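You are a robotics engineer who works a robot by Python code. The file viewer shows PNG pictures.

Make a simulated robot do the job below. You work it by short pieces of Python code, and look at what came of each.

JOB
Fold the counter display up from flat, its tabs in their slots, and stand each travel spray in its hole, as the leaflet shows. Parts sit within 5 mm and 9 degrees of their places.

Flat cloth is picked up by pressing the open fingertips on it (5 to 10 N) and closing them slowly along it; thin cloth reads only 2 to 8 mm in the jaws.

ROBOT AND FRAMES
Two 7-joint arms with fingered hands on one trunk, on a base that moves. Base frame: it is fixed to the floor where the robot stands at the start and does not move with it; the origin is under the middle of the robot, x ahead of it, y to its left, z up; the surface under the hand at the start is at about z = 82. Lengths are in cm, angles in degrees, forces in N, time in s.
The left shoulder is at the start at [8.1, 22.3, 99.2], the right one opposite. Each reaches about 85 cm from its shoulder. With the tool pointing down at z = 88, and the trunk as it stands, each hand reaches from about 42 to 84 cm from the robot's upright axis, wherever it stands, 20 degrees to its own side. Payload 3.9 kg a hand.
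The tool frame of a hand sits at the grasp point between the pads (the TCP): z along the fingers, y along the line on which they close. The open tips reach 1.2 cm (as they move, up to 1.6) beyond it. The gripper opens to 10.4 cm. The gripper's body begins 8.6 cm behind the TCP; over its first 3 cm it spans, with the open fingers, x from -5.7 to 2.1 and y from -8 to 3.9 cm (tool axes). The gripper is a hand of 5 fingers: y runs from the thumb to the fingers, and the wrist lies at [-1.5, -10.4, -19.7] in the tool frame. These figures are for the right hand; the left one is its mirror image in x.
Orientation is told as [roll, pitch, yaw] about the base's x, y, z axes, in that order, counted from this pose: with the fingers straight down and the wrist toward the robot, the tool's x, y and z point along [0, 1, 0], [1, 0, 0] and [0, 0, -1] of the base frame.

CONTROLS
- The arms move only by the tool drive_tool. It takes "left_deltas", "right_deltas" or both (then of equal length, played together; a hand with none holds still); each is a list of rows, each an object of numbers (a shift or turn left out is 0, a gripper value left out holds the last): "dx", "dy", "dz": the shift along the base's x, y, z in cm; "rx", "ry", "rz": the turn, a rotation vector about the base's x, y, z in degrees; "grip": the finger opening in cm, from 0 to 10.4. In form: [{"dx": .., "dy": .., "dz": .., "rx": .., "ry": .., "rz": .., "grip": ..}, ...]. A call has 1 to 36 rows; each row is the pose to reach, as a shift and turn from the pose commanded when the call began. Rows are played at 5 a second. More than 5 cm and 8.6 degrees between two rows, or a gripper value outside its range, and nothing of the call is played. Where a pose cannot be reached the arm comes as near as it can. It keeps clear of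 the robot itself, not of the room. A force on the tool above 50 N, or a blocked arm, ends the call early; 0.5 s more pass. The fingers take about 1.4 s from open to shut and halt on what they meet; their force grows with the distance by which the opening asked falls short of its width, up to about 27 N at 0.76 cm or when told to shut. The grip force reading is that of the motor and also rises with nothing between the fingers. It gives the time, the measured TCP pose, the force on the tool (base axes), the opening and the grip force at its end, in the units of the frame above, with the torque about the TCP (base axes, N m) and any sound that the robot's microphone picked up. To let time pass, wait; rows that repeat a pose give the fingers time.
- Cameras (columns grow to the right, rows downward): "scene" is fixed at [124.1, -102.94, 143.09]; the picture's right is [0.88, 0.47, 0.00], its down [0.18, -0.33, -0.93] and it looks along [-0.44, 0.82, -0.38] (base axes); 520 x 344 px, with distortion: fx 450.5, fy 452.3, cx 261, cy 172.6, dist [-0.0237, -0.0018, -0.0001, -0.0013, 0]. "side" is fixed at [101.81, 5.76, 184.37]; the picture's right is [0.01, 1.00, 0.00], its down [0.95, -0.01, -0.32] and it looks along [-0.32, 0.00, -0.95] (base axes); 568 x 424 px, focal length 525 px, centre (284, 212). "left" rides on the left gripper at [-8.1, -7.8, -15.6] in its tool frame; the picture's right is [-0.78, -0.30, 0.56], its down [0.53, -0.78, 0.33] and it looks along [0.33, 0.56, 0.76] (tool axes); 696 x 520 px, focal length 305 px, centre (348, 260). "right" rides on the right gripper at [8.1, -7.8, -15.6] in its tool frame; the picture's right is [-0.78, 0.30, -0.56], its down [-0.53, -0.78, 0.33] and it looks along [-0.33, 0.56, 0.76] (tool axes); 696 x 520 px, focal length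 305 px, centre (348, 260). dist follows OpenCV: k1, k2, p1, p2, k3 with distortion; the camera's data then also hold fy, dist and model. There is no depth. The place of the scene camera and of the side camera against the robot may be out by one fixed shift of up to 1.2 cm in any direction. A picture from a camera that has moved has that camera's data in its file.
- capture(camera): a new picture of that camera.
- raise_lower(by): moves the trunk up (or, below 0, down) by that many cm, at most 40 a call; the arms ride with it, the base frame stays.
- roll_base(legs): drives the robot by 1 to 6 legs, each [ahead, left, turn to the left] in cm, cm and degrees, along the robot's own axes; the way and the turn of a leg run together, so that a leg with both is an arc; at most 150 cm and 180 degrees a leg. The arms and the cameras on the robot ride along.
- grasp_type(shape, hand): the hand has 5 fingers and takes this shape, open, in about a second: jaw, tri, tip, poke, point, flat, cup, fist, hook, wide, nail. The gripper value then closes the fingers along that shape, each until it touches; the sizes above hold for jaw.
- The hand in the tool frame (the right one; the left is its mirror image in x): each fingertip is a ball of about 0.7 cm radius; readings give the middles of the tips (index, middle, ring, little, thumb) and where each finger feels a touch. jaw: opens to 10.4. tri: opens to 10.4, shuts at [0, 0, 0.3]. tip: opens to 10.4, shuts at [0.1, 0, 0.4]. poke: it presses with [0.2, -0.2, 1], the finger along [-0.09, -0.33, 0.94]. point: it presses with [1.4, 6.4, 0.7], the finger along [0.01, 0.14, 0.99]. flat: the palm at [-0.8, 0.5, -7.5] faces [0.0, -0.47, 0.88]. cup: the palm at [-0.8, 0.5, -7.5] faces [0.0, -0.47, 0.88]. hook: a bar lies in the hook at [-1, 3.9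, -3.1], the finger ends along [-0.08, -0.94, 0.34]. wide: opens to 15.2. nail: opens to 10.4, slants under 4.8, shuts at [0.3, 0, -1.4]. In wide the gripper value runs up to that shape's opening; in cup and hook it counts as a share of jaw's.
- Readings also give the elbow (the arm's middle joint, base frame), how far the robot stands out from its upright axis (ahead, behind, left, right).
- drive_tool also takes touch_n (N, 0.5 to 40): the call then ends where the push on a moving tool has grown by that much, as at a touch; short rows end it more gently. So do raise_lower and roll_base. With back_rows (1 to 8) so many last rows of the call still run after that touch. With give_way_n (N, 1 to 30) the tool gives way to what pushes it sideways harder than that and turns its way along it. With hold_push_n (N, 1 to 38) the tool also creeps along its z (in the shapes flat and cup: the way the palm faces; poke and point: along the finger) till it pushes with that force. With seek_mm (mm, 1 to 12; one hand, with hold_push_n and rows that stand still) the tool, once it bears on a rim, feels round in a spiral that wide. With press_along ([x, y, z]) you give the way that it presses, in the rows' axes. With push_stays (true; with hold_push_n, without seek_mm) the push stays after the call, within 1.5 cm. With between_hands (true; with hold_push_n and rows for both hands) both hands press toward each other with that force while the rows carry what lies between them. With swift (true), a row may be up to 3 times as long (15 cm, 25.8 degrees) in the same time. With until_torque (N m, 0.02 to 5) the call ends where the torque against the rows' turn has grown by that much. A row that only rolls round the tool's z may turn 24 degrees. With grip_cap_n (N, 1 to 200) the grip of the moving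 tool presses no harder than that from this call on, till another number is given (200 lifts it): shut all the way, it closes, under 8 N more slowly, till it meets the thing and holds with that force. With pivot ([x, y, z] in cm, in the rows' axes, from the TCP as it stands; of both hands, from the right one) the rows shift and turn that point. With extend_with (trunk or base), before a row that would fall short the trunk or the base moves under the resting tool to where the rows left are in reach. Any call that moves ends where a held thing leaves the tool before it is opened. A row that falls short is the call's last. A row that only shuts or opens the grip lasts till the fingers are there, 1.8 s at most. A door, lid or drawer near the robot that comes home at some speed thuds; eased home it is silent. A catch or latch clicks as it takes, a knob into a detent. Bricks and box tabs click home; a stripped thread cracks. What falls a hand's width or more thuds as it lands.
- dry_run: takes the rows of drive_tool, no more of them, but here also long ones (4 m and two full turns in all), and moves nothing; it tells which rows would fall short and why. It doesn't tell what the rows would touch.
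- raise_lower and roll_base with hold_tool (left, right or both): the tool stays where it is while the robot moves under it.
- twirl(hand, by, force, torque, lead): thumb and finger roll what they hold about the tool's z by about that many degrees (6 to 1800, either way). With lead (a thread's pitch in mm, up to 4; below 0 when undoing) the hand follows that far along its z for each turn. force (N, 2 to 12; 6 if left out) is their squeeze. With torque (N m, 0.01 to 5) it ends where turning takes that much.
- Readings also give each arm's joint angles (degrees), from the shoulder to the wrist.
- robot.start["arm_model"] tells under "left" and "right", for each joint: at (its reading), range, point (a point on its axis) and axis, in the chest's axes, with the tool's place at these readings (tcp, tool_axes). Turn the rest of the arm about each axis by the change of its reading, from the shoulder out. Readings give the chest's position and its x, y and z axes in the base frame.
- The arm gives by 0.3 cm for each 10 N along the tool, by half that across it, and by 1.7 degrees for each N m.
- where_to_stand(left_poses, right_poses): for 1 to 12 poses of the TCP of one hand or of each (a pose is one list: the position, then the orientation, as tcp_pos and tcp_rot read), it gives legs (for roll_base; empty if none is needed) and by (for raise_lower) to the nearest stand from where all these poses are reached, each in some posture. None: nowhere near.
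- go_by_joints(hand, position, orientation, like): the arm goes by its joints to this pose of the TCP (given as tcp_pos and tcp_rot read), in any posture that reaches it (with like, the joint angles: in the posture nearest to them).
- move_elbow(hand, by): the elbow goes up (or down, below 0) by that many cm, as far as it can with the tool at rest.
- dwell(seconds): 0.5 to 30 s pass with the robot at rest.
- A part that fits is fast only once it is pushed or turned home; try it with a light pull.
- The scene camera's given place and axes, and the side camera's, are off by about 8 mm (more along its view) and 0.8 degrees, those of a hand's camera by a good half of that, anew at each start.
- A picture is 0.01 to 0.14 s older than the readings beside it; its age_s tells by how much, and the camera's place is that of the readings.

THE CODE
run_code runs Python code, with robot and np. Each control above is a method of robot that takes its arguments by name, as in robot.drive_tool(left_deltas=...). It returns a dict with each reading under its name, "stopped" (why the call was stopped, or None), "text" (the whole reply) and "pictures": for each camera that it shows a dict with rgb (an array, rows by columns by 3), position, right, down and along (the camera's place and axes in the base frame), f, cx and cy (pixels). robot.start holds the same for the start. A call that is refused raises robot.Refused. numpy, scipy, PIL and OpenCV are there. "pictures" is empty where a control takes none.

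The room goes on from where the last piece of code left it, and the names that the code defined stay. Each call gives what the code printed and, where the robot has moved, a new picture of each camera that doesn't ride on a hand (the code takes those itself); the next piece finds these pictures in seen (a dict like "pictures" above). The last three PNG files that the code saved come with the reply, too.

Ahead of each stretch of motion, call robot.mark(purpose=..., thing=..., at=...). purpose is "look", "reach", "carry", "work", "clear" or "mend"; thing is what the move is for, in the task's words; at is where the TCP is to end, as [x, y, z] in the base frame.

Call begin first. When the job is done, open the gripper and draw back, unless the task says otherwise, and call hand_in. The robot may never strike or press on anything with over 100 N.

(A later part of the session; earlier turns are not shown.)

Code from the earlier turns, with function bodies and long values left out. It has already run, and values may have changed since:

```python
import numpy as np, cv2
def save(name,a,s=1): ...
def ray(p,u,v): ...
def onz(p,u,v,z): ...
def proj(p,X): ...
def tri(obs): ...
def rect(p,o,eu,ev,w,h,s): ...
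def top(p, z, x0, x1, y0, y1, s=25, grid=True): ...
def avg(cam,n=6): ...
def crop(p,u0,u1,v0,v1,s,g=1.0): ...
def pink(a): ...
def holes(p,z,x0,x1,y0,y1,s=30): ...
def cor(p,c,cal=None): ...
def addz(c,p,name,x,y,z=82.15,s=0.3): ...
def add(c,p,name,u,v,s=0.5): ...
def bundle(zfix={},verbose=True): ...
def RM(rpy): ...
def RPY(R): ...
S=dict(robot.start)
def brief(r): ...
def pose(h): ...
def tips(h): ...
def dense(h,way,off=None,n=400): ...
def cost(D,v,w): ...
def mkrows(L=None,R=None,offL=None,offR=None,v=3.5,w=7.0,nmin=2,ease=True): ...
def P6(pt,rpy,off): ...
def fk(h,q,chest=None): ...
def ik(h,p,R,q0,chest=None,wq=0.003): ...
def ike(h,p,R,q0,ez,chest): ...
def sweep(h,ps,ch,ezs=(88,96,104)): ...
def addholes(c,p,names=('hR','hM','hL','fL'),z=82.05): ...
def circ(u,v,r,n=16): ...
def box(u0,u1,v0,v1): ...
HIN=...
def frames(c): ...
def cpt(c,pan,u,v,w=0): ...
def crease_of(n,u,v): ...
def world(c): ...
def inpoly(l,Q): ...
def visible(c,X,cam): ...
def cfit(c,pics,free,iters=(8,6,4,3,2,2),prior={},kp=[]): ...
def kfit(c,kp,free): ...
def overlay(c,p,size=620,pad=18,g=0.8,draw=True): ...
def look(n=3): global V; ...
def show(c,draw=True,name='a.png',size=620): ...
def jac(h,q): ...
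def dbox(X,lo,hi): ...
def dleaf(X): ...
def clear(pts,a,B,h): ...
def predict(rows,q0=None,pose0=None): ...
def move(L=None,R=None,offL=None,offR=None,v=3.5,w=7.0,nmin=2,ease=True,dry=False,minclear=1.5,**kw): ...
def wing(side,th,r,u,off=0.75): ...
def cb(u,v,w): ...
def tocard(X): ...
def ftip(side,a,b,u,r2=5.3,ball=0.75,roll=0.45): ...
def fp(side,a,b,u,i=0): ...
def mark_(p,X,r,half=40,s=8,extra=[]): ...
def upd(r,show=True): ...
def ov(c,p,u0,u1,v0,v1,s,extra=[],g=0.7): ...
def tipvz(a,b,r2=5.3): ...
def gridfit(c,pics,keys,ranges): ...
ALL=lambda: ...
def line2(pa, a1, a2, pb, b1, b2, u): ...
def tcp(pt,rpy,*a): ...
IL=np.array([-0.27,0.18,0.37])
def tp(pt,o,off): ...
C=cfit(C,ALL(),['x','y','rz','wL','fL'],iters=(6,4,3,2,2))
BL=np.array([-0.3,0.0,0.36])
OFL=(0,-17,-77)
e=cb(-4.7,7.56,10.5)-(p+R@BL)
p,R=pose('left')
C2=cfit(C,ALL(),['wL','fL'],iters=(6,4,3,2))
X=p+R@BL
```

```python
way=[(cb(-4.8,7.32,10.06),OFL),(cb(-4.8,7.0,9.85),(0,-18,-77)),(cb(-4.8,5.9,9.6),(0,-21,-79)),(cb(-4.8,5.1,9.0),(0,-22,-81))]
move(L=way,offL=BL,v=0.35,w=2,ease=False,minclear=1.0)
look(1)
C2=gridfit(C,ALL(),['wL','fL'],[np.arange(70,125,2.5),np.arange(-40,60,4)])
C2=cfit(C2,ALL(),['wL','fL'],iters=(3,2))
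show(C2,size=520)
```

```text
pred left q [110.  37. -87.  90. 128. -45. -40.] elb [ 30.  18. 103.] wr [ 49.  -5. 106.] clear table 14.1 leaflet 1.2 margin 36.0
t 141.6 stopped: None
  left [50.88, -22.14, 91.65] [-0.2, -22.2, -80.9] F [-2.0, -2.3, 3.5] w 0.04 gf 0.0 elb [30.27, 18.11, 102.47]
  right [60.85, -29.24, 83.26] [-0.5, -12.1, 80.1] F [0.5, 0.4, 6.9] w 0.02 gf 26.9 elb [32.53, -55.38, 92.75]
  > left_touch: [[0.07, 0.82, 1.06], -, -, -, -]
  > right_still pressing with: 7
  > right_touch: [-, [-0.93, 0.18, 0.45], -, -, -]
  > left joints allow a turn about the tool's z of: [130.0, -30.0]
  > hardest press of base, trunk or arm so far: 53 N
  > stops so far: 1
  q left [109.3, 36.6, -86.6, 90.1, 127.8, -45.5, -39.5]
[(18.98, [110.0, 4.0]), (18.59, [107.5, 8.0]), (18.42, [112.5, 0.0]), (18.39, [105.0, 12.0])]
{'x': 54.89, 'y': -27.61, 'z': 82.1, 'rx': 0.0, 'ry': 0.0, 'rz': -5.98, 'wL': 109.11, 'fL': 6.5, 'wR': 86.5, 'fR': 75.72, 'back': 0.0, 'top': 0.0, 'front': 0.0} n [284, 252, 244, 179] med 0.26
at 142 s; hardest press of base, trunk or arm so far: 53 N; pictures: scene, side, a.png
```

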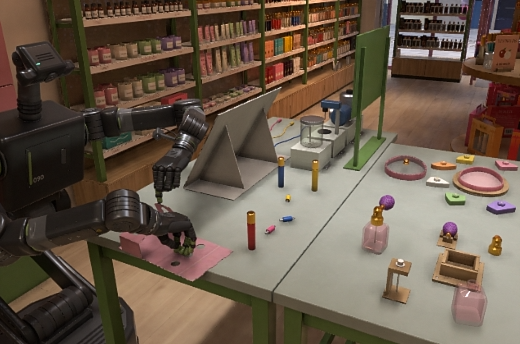

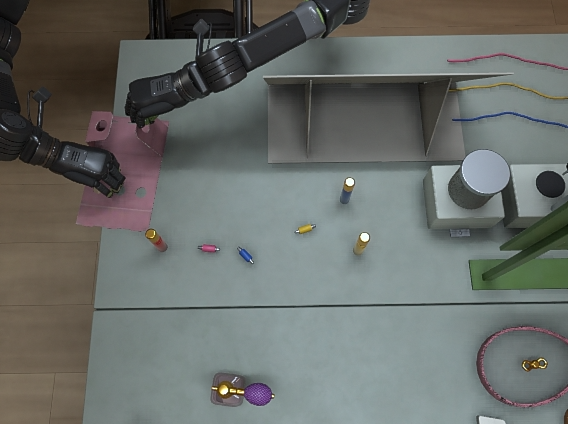

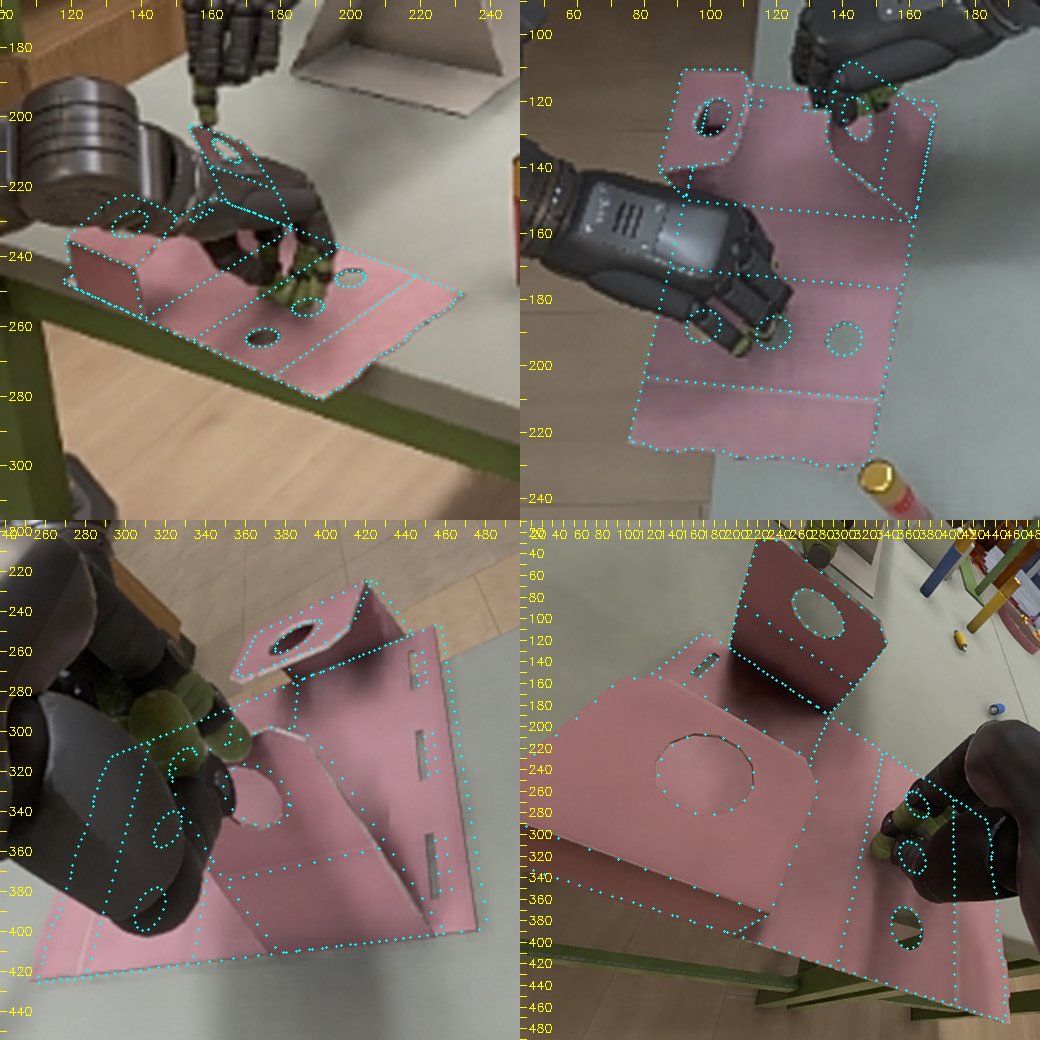

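```python
way=[(cb(-4.8,5.2,8.3),(0,-20,-80)),(cb(-4.8,6.0,7.55),(0,-15,-78)),(cb(-4.8,5.9,6.7),(0,-12,-78)),(cb(-4.8,5.5,6.0),(0,-10,-78))]
move(L=way,offL=BL,v=0.35,w=2,ease=False,minclear=0.9)
look(1)
C2=gridfit(C,ALL(),['wL','fL'],[np.arange(45,135,3),np.arange(0,115,4)])
C2=cfit(C2,ALL(),['wL','fL'],iters=(3,2))
show(C2,size=520)
```

```text
pred left q [115.  33. -95.  89. 121. -48. -30.] elb [ 31.  16. 105.] wr [ 49.  -8. 106.] clear table 11.8 leaflet 1.4 margin 43.0
t 144.4 stopped: None
  left [51.04, -21.29, 88.31] [-0.1, -9.8, -78.1] F [0.0, -0.4, 0.4] w 0.04 gf 0.1 elb [31.0, 16.36, 104.86]
  right [60.85, -29.23, 83.25] [-0.4, -12.1, 80.1] F [-0.2, 0.2, 6.1] w 0.02 gf 27.0 elb [32.53, -55.38, 92.75]
  > right_still pressing with: 7
  > right_touch: [-, [-0.84, 0.19, 0.46], -, -, -]
  > left joints allow a turn about the tool's z of: [120.0, -210.0]
  > hardest press of base, trunk or arm so far: 53 N
  > stops so far: 1
  q left [114.3, 33.0, -93.8, 89.3, 119.7, -49.2, -29.6]
[(17.09, [102.0, 48.0]), (16.99, [99.0, 52.0]), (16.41, [102.0, 44.0]), (16.39, [96.0, 56.0])]
{'x': 54.89, 'y': -27.61, 'z': 82.1, 'rx': 0.0, 'ry': 0.0, 'rz': -5.98, 'wL': 101.49, 'fL': 48.21, 'wR': 86.5, 'fR': 75.72, 'back': 0.0, 'top': 0.0, 'front': 0.0} n [271, 263, 263, 218] med 0.49
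at 144 s; hardest press of base, trunk or arm so far: 53 N; pictures: scene, side, a.png
```

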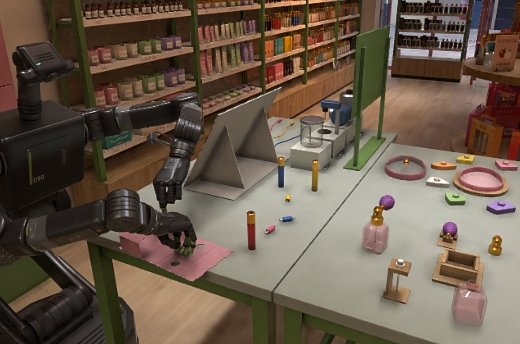

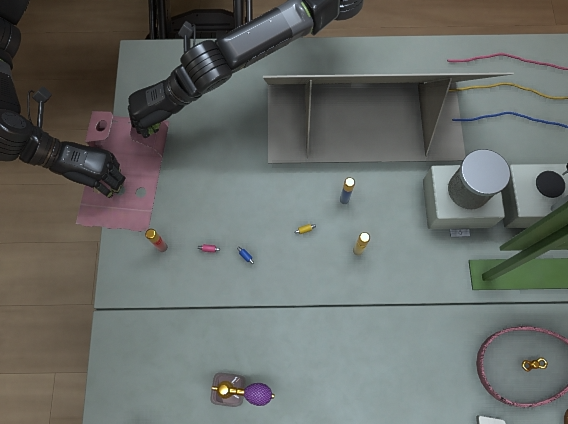

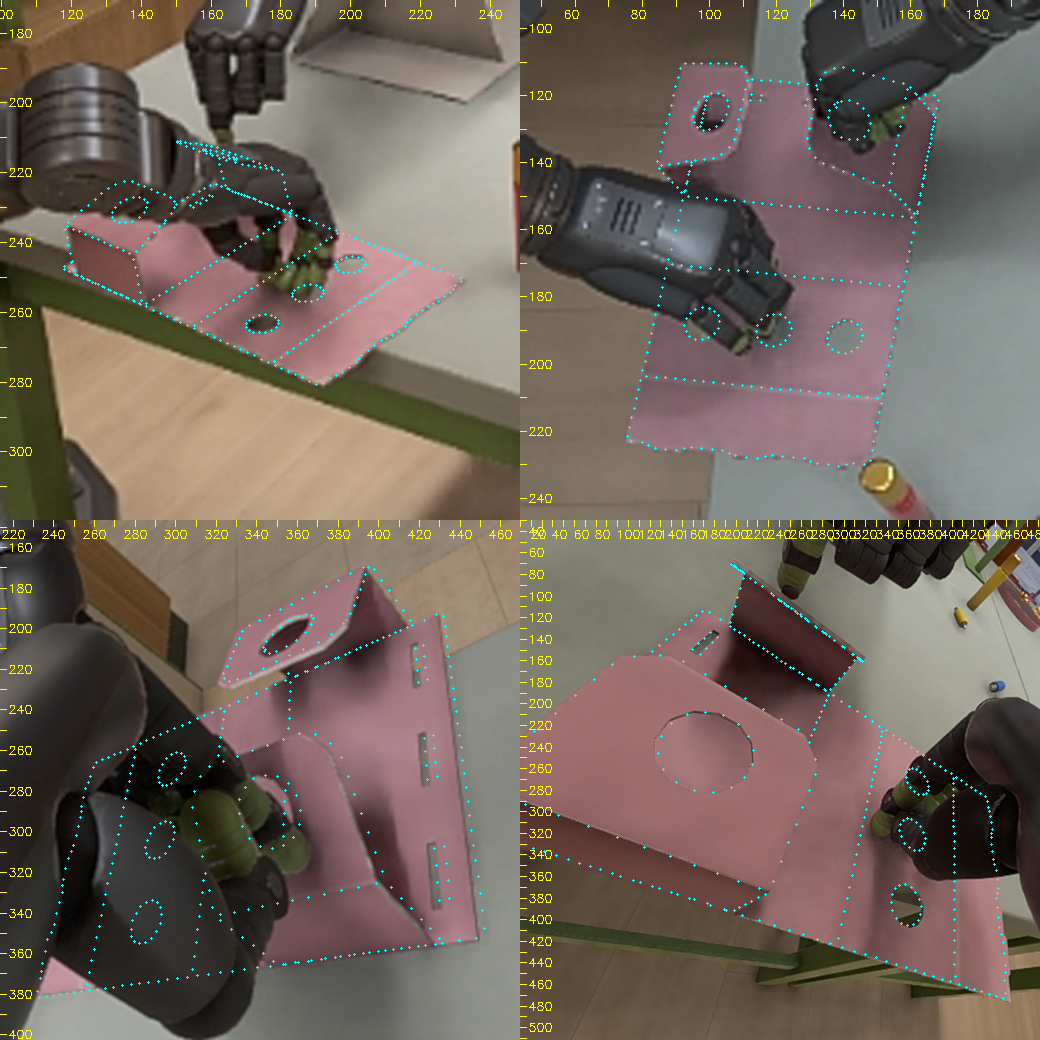

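```python
way=[(cb(-5.2,5.4,7.4),(0,-14,-78)),(cb(-5.2,4.55,8.15),(0,-17,-79))]
move(L=way,offL=BL,v=1.0,w=3,ease=False,minclear=0.9)
way=[(cb(-5.2,3.3,6.35),(0,-14,-80)),(cb(-5.2,2.9,4.2),(0,-9,-80)),(cb(-5.2,3.55,2.35),(0,-4,-80))]
move(L=way,offL=BL,v=1.3,w=4,ease=False,minclear=0.9)
look(1)
C2=gridfit(C,ALL(),['wL','fL'],[np.arange(80,130,2.5),np.arange(80,130,2.5)])
C2=cfit(C2,ALL(),['wL','fL'],iters=(3,2))
show(C2,size=520)
```

```text
pred left q [112.  35. -90.  92. 122. -46. -32.] elb [ 30.  17. 104.] wr [ 49.  -7. 107.] clear table 12.4 leaflet 2.7 margin 42.0
t 145.4 stopped: None
  left [50.43, -22.2, 90.61] [0.5, -16.8, -78.8] F [-0.2, 1.0, 0.5] w 0.04 gf 0.0 elb [30.31, 17.54, 103.64]
  right [60.85, -29.23, 83.25] [-0.4, -12.1, 80.1] F [0.0, 0.2, 6.5] w 0.02 gf 26.8 elb [32.53, -55.38, 92.75]
  > right_still pressing with: 7
  > right_touch: [-, [-0.87, 0.18, 0.47], -, -, -]
  > left joints allow a turn about the tool's z of: [130.0, -30.0]
  > hardest press of base, trunk or arm so far: 53 N
  > stops so far: 1
  q left [112.3, 35.3, -89.7, 91.9, 121.4, -45.6, -31.3]
  pred left q [114.  27. -97.  87. 117. -50. -28.] elb [ 32.  13. 105.] wr [ 50. -12. 104.] clear table 8.4 leaflet 2.8 margin 47.0
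t 147.0 stopped: None
  left [50.41, -23.73, 85.1] [-0.4, -4.3, -80.1] F [-0.3, -2.7, 5.3] w 0.04 gf 0.1 elb [32.41, 13.44, 104.47]
  right [60.83, -29.26, 83.27] [-0.5, -12.1, 80.1] F [1.3, 0.1, 7.1] w 0.02 gf 27.4 elb [32.53, -55.38, 92.75]
  > left_touch: [[-0.06, -0.23, 0.63], -, -, -, -]
  > right_still pressing with: 7
  > left joints allow a turn about the tool's z of: [90.0, -200.0]
  > hardest press of base, trunk or arm so far: 53 N
  > stops so far: 1
  q left [113.7, 26.9, -96.7, 86.7, 116.9, -50.3, -27.7]
[(18.43, [127.5, 122.5]), (18.32, [125.0, 125.0]), (18.24, [122.5, 125.0]), (18.03, [125.0, 122.5])]
{'x': 54.89, 'y': -27.61, 'z': 82.1, 'rx': 0.0, 'ry': 0.0, 'rz': -5.98, 'wL': 127.76, 'fL': 122.81, 'wR': 86.5, 'fR': 75.72, 'back': 0.0, 'top': 0.0, 'front': 0.0} n [253, 260, 204, 189] med 0.25
at 147 s; hardest press of base, trunk or arm so far: 53 N; pictures: scene, side, a.png
```

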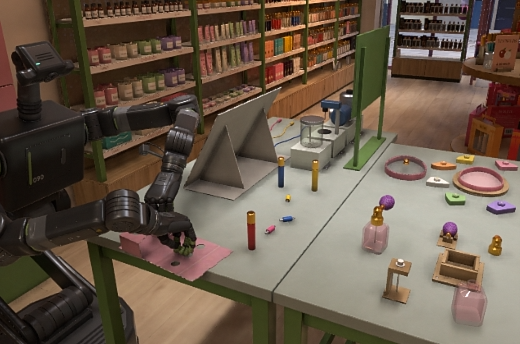

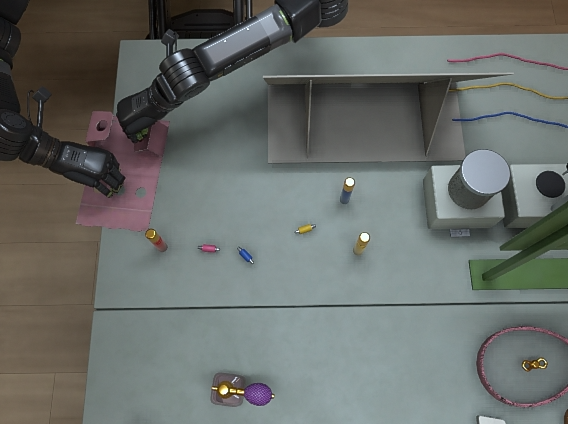

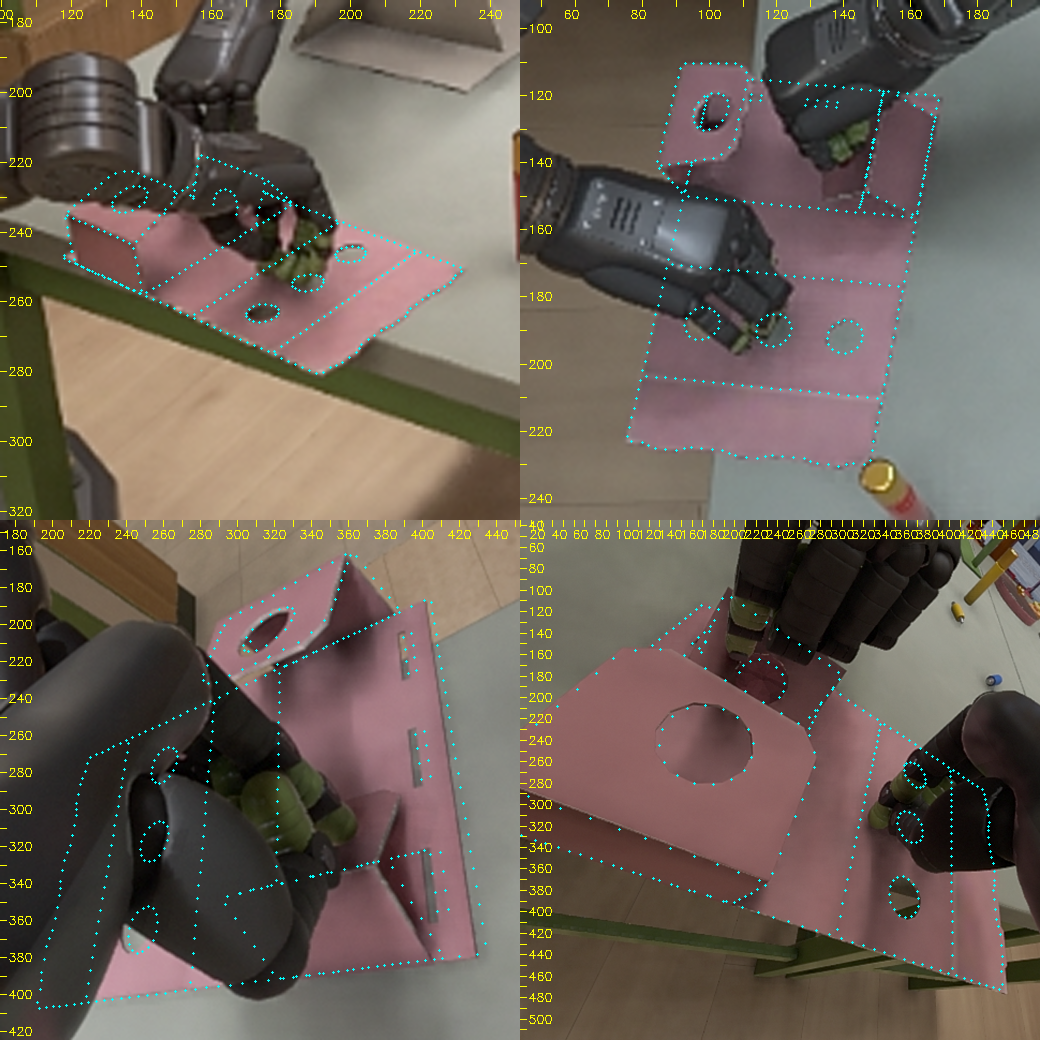

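```python
way=[(cb(-5.2,2.7,2.45),(0,-7,-80)),(cb(-5.2,1.85,1.8),(0,-9,-80)),(cb(-5.2,2.4,1.5),(0,-6,-80)),(cb(-5.2,3.1,1.55),(0,-2,-80))]
move(L=way,offL=BL,v=0.5,w=2.5,ease=False)
look(1)
def gridfit2(c,pics,keys,ranges):
    a,b=keys;rr=[(x,y) for x in ranges[0] for y in ranges[1] if tipvz(x,y)[1]>-0.3]
    best=None
    import io,contextlib
    res=[]
    for x in ranges[0]:
        ys=[y for xx,y in rr if xx==x]
        if not ys: continue
        f=io.StringIO()
        with contextlib.redirect_stdout(f): gridfit(c,pics,keys,[[x],ys])
        res+=eval(f.getvalue())
    res.sort(reverse=True);print(res[:4]);c=dict(c);c.update(zip(keys,res[0][1]));return c
C2=gridfit2(C,ALL(),['wL','fL'],[np.arange(85,132,2.5),np.arange(80,135,2.5)])
C2=cfit(C2,ALL(),['wL','fL'],iters=(3,2))
show(C2,size=520)
```

```text
pred left q [114.  25. -98.  86. 115. -50. -26.] elb [ 33.  12. 105.] wr [ 50. -13. 104.] clear table 7.5 leaflet 2.6 margin 48.0
t 148.9 stopped: None
  left [50.26, -24.35, 84.14] [0.3, -2.4, -80.0] F [-1.8, -5.0, 9.2] w 0.04 gf 0.1 elb [32.85, 12.14, 105.17]
  right [60.93, -29.44, 83.26] [-0.5, -12.2, 80.2] F [0.4, 1.5, 6.3] w 0.02 gf 27.1 elb [32.8, -55.49, 92.77]
  > left_touch: [[-0.01, 0.18, 0.78], -, -, -, -]
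  > right_still pressing with: 7
  > left joints allow a turn about the tool's z of: [90.0, -200.0]
  > hardest press of base, trunk or arm so far: 53 N
  > stops so far: 1
  q left [114.6, 25.2, -98.9, 86.3, 116.2, -49.9, -26.5]
[(16.83, [115.0, 115.0]), (16.81, [117.5, 105.0]), (16.78, [117.5, 110.0]), (16.76, [115.0, 110.0])]
{'x': 54.89, 'y': -27.61, 'z': 82.1, 'rx': 0.0, 'ry': 0.0, 'rz': -5.98, 'wL': 116.14, 'fL': 116.21, 'wR': 86.5, 'fR': 75.72, 'back': 0.0, 'top': 0.0, 'front': 0.0} n [246, 229, 156, 159] med 0.5
at 149 s; hardest press of base, trunk or arm so far: 53 N; pictures: scene, side, a.png
```

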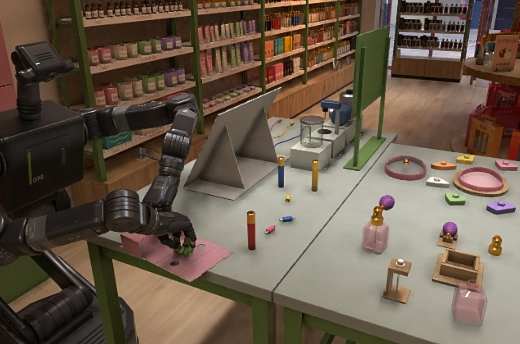

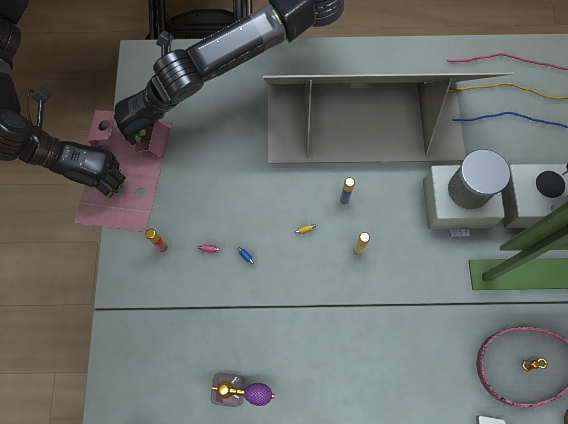

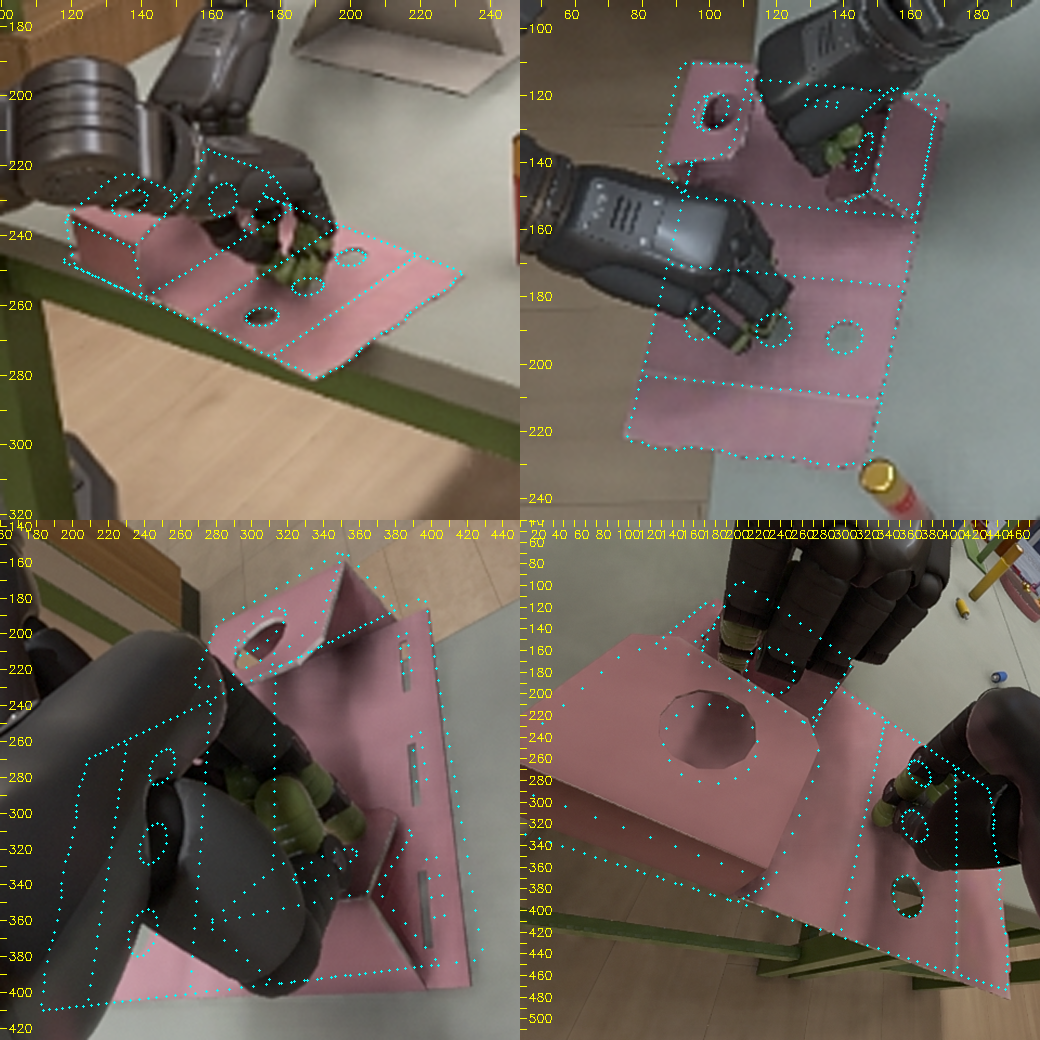

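```python
C2.update(rz=-8.5,y=-27.3,wL=117,fL=108)
C2=cfit(C2,ALL(),['x','y','rz'],iters=(10,6,4,3))
C2=gridfit2(C2,ALL(),['wL','fL'],[np.arange(100,132,2),np.arange(86,130,2)])
C2=cfit(C2,ALL(),['x','y','rz','wL','fL'],iters=(3,2,2))
show(C2);C.update({k:C2[k] for k in('x','y','rz')});print(tocard(tips('left')[0]),tipvz(C2['wL'],C2['fL']))
```

```text
{'x': 55.06, 'y': -27.34, 'z': 82.1, 'rx': 0.0, 'ry': 0.0, 'rz': -8.35, 'wL': 117.0, 'fL': 108.0, 'wR': 86.5, 'fR': 75.72, 'back': 0.0, 'top': 0.0, 'front': 0.0} n [284, 267, 210, 246] med 0.6
[(17.83, [120.0, 106.0]), (17.81, [118.0, 110.0]), (17.68, [118.0, 108.0]), (17.63, [122.0, 104.0])]
{'x': 55.09, 'y': -27.35, 'z': 82.1, 'rx': 0.0, 'ry': 0.0, 'rz': -8.38, 'wL': 119.62, 'fL': 105.76, 'wR': 86.5, 'fR': 75.72, 'back': 0.0, 'top': 0.0, 'front': 0.0} n [266, 259, 182, 224] med 0.33
[-5.36  1.91  1.65] (np.float64(1.725888845326251), np.float64(-0.16482612888324777))
at 149 s; hardest press of base, trunk or arm so far: 53 N; pictures: a.png
```

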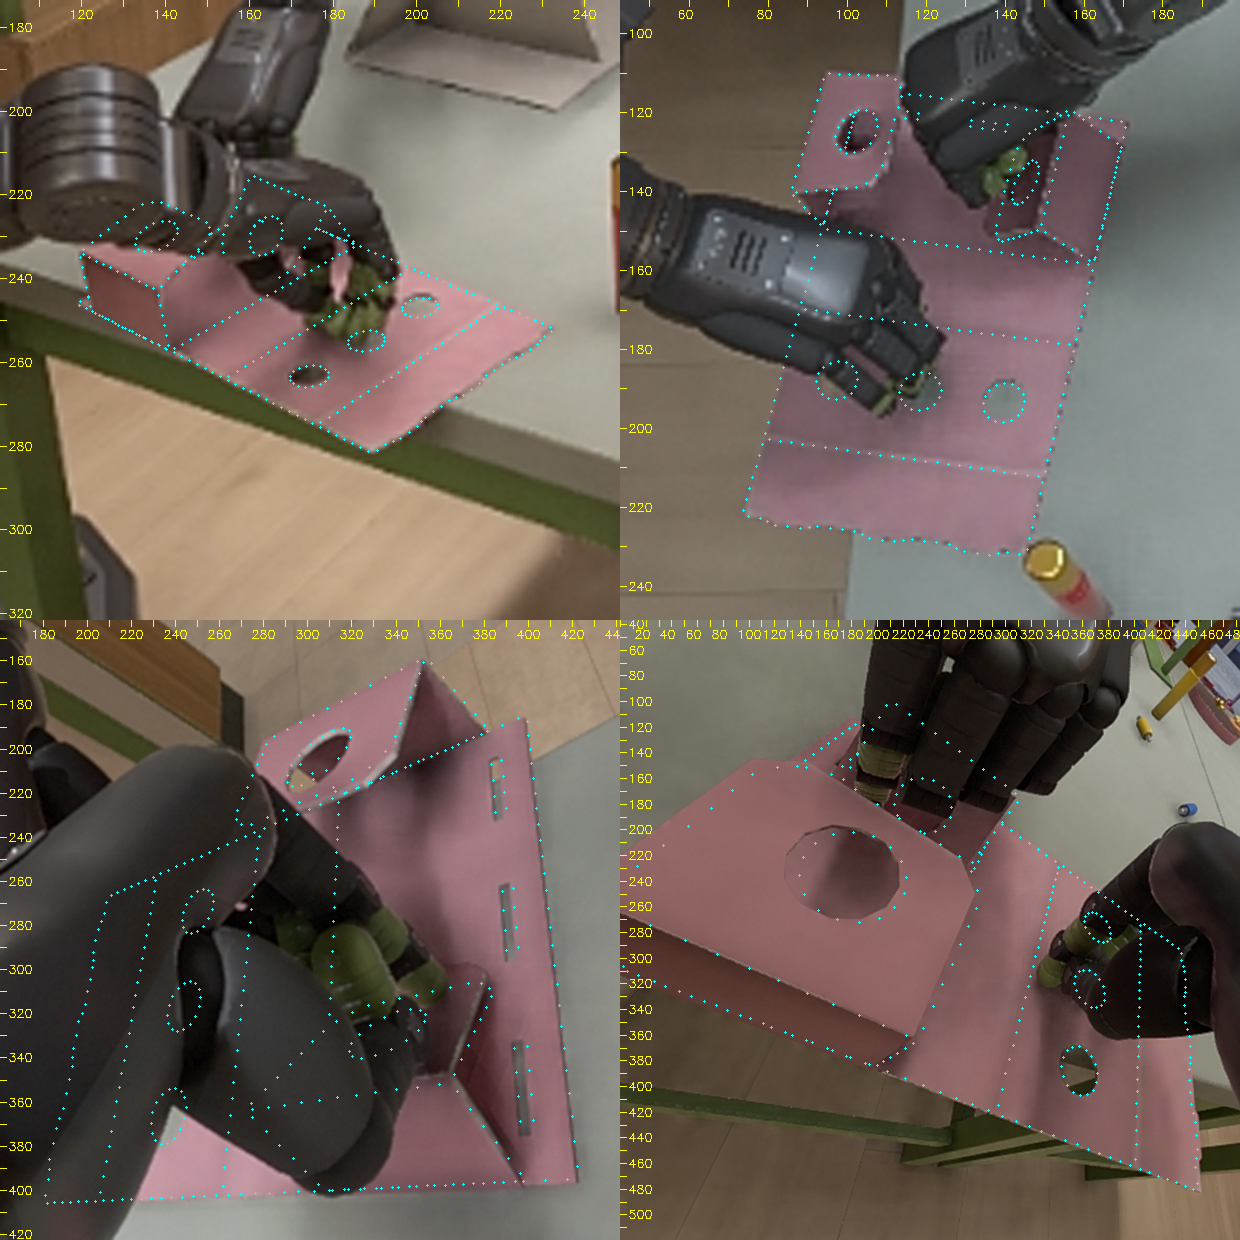

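```python
way=[(cb(-5.3,2.4,3.4),(0,-6,-78)),(cb(-5.1,3.2,5.8),(0,-10,-74)),(cb(-3.7,4.0,7.4),(0,-13,-70))]
robot.mark(purpose='clear',thing='left side flap of the display',at=list(tcp(*way[-1],BL)))
move(L=way,offL=BL,v=1.4,w=4)
look(3)
C2=gridfit2(C,ALL(),['wL','fL'],[np.arange(76,112,2),np.arange(56,100,2)])
C=cfit(C2,ALL(),['x','y','rz','wL','fL','wR','fR'],iters=(4,3,2,2))
show(C);print(tocard(tips('left')[0]),tocard(cpt(C,'fL',-3.55,14.75)))
```

```text
pred left q [117.  33. -97.  91. 116. -42. -19.] elb [ 31.  16. 106.] wr [ 49.  -8. 107.] clear table 8.1 leaflet 3.3 margin 48.0
t 150.7 stopped: None
  left [52.24, -22.29, 89.29] [-0.2, -12.5, -69.9] F [0.1, -0.2, -0.3] w 0.04 gf 0.0 elb [30.53, 16.24, 106.14]
  right [60.95, -29.41, 83.24] [-0.4, -12.1, 80.2] F [-0.3, -0.3, 6.2] w 0.02 gf 27.1 elb [32.87, -55.62, 92.81]
  > right_still pressing with: 7
  > left joints allow a turn about the tool's z of: [100.0, -210.0]
  > hardest press of base, trunk or arm so far: 53 N
  > stops so far: 1
  q left [116.6, 33.1, -96.6, 91.3, 114.7, -42.1, -18.5]
[(17.39, [80.0, 88.0]), (17.3, [80.0, 90.0]), (17.27, [80.0, 92.0]), (17.25, [80.0, 86.0])]
{'x': 55.14, 'y': -27.31, 'z': 82.1, 'rx': 0.0, 'ry': 0.0, 'rz': -8.35, 'wL': 79.93, 'fL': 90.01, 'wR': 86.53, 'fR': 75.53, 'back': 0.0, 'top': 0.0, 'front': 0.0} n [278, 238, 176, 250] med 0.32
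[-3.87  4.52  6.91] [-3.55  5.17  4.63]
at 151 s; hardest press of base, trunk or arm so far: 53 N; pictures: scene, side, a.png
```

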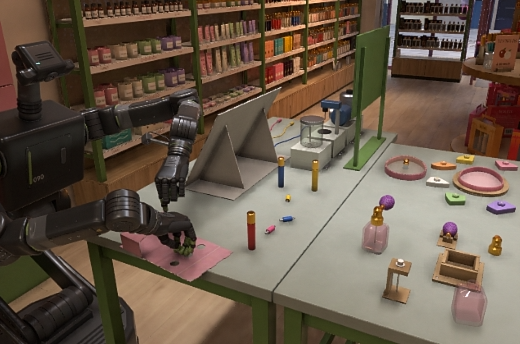

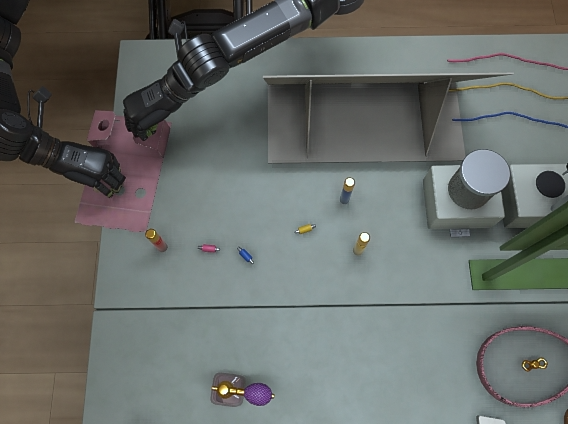

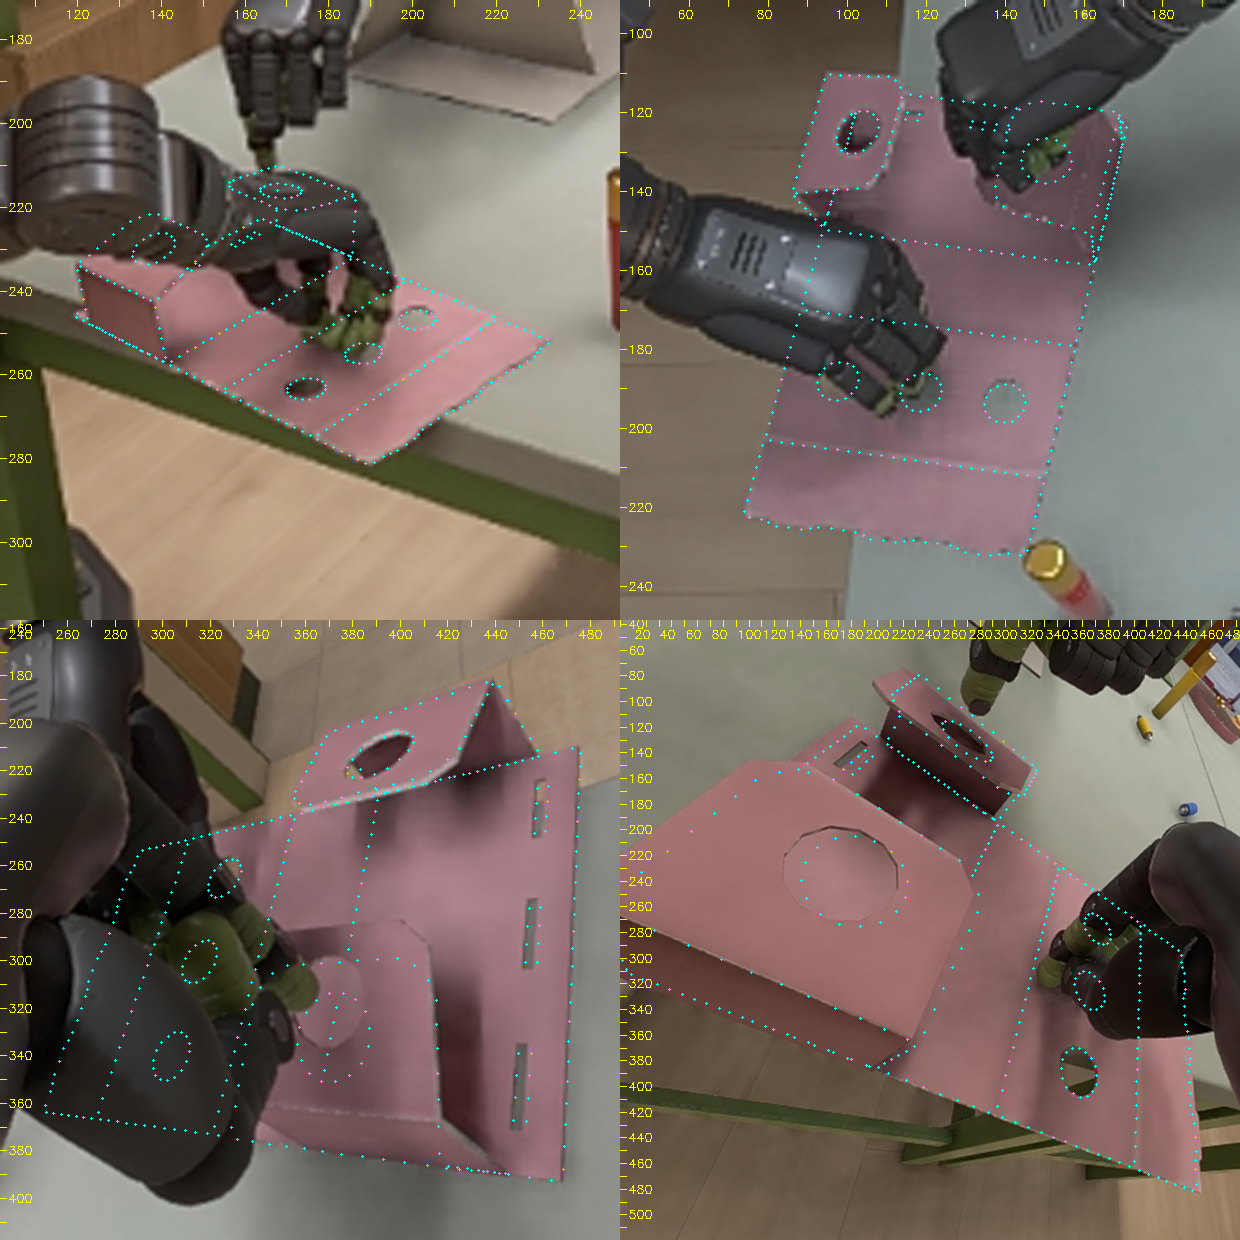

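```python
import inspect
look(4)
show(C,draw=False,name='a.png')
save('b.png',np.hstack([V['left']['rgb'],V['right']['rgb']]))
save('c.png',np.hstack([cv2.resize(V['scene']['rgb'],None,fx=1.5,fy=1.5)[:516],cv2.resize(V['side']['rgb'],None,fx=516/424,fy=516/424)[:516]]))
```

```text
at 151 s; hardest press of base, trunk or arm so far: 53 N; pictures: a.png, b.png, c.png
```

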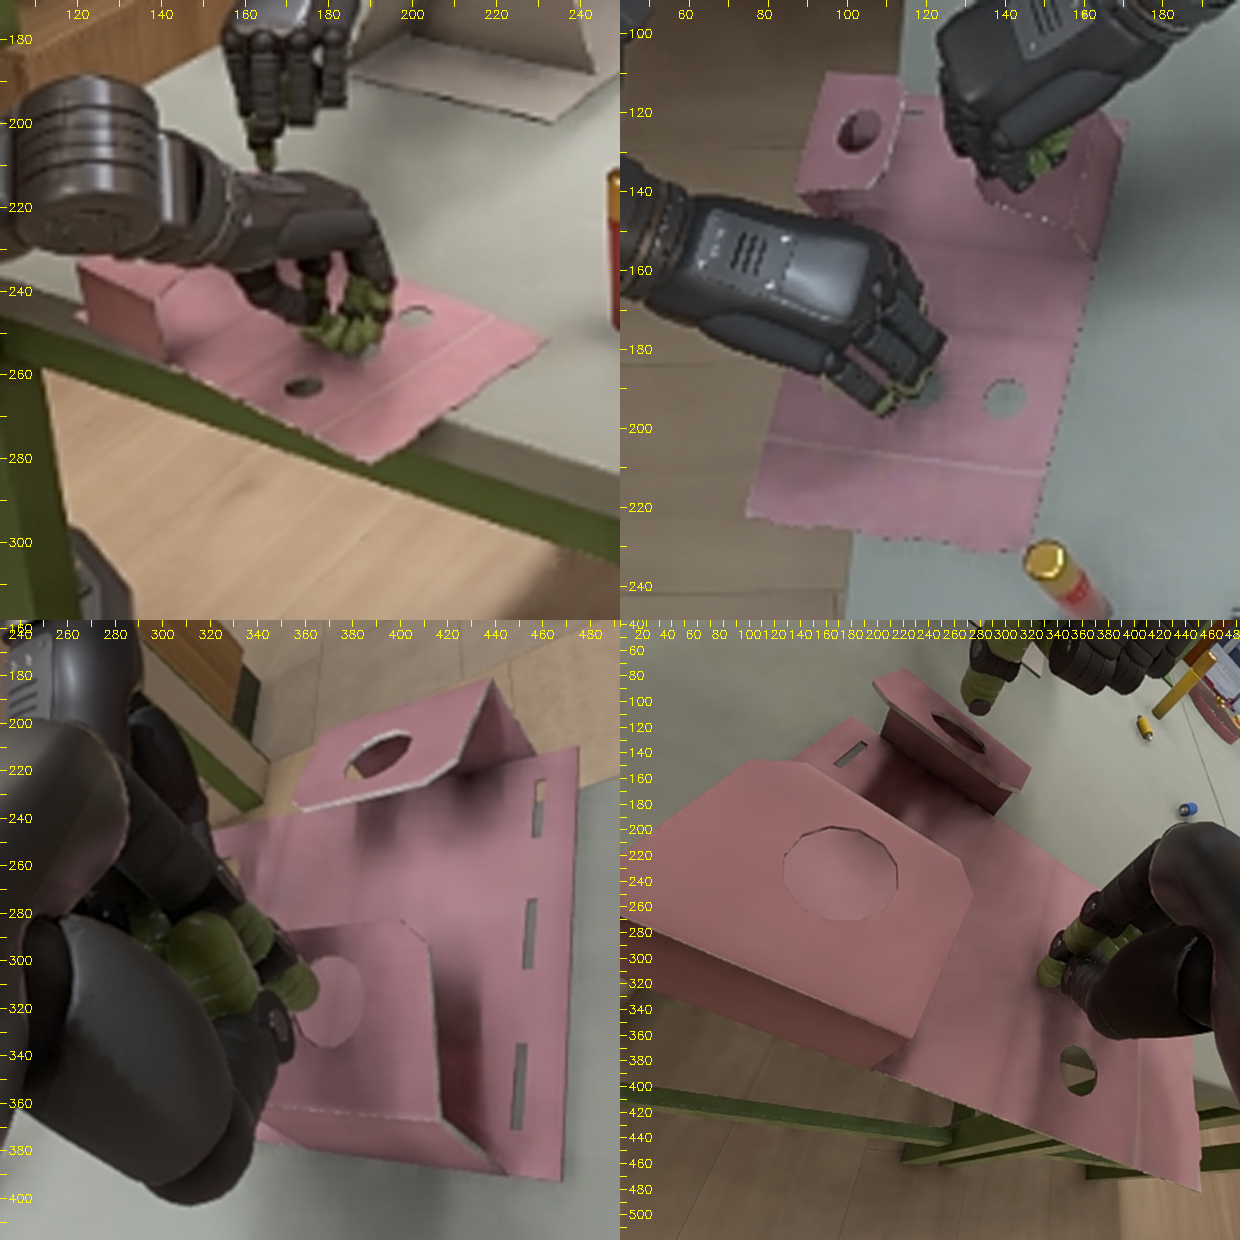

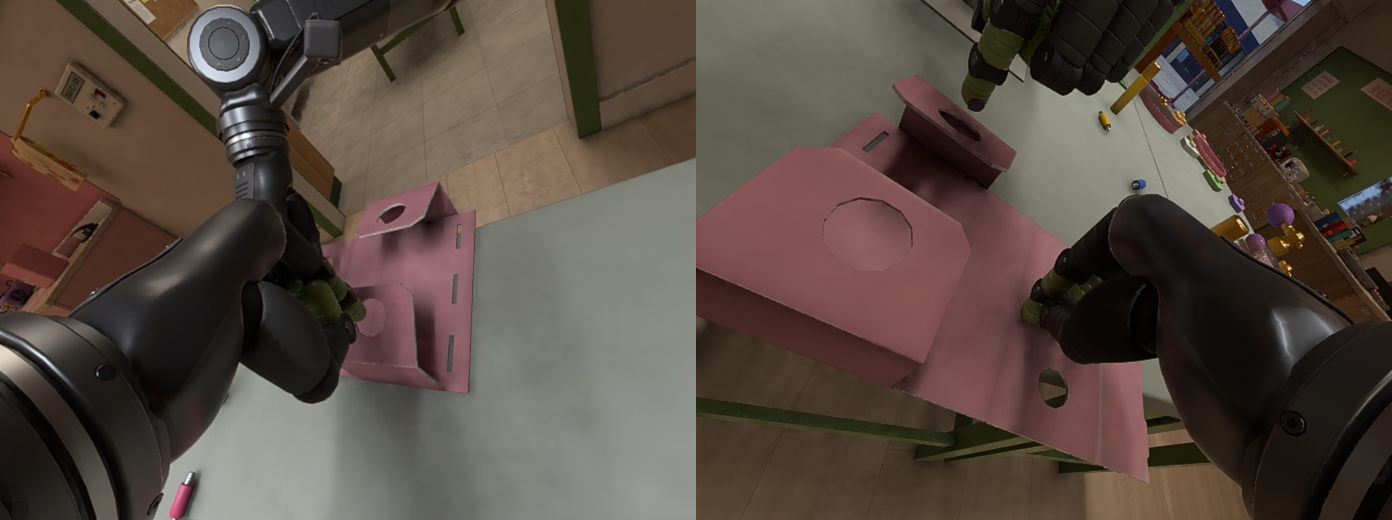

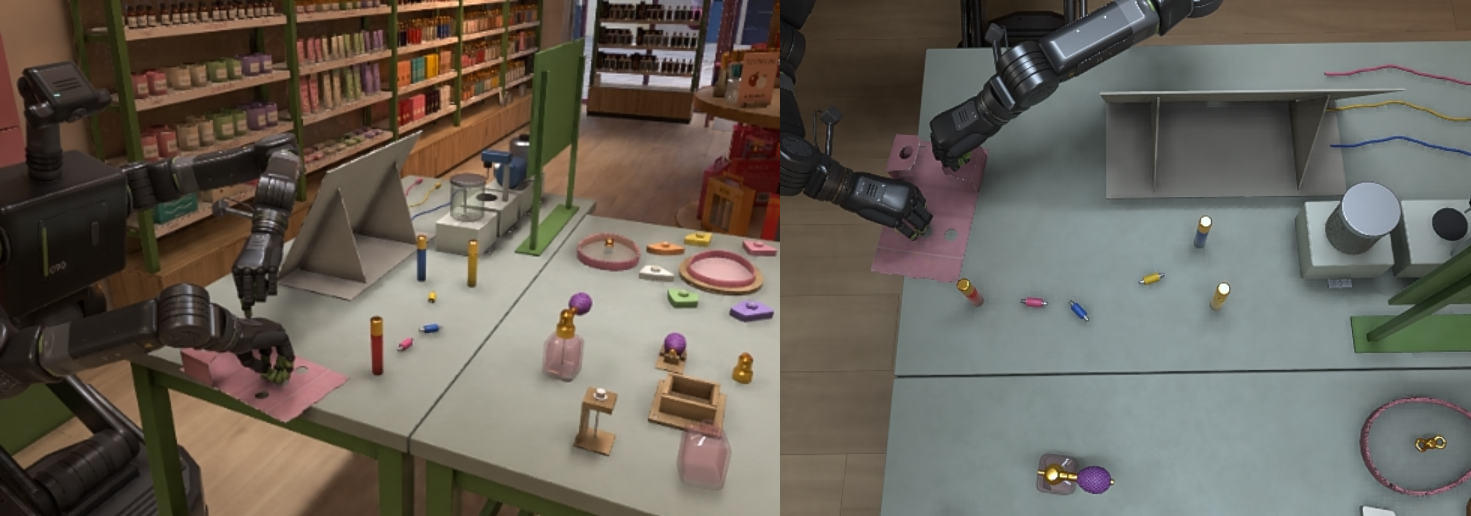

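```python
print(HIN)
a=crop(V['left'],330,480,260,410,5,0.8);b=crop(V['right'],180,330,60,210,5,0.7)
save('a.png',np.hstack([a,b]))
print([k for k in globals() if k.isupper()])
try: print(POLY)
except Exception as e: print(e)
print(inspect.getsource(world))
```

```text
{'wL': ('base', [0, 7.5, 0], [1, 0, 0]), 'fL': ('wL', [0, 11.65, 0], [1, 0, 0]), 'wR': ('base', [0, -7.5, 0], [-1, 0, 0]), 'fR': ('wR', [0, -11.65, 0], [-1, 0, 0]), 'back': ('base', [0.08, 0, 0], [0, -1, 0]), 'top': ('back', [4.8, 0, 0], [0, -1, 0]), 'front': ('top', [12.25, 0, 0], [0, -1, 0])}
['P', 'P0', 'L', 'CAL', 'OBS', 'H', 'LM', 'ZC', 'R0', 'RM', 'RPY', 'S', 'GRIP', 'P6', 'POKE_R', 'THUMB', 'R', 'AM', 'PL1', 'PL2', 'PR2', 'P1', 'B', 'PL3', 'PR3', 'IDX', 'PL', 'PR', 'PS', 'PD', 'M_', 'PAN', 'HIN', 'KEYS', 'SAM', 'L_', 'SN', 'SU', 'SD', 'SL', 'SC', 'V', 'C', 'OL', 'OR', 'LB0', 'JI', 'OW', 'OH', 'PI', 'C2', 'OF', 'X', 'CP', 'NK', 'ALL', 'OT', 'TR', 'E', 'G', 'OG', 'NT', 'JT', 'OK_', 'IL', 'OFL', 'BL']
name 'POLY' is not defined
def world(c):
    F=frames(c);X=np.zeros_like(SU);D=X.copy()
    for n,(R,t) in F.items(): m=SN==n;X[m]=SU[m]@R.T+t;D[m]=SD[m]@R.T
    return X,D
at 151 s; hardest press of base, trunk or arm so far: 53 N; pictures: a.png
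```

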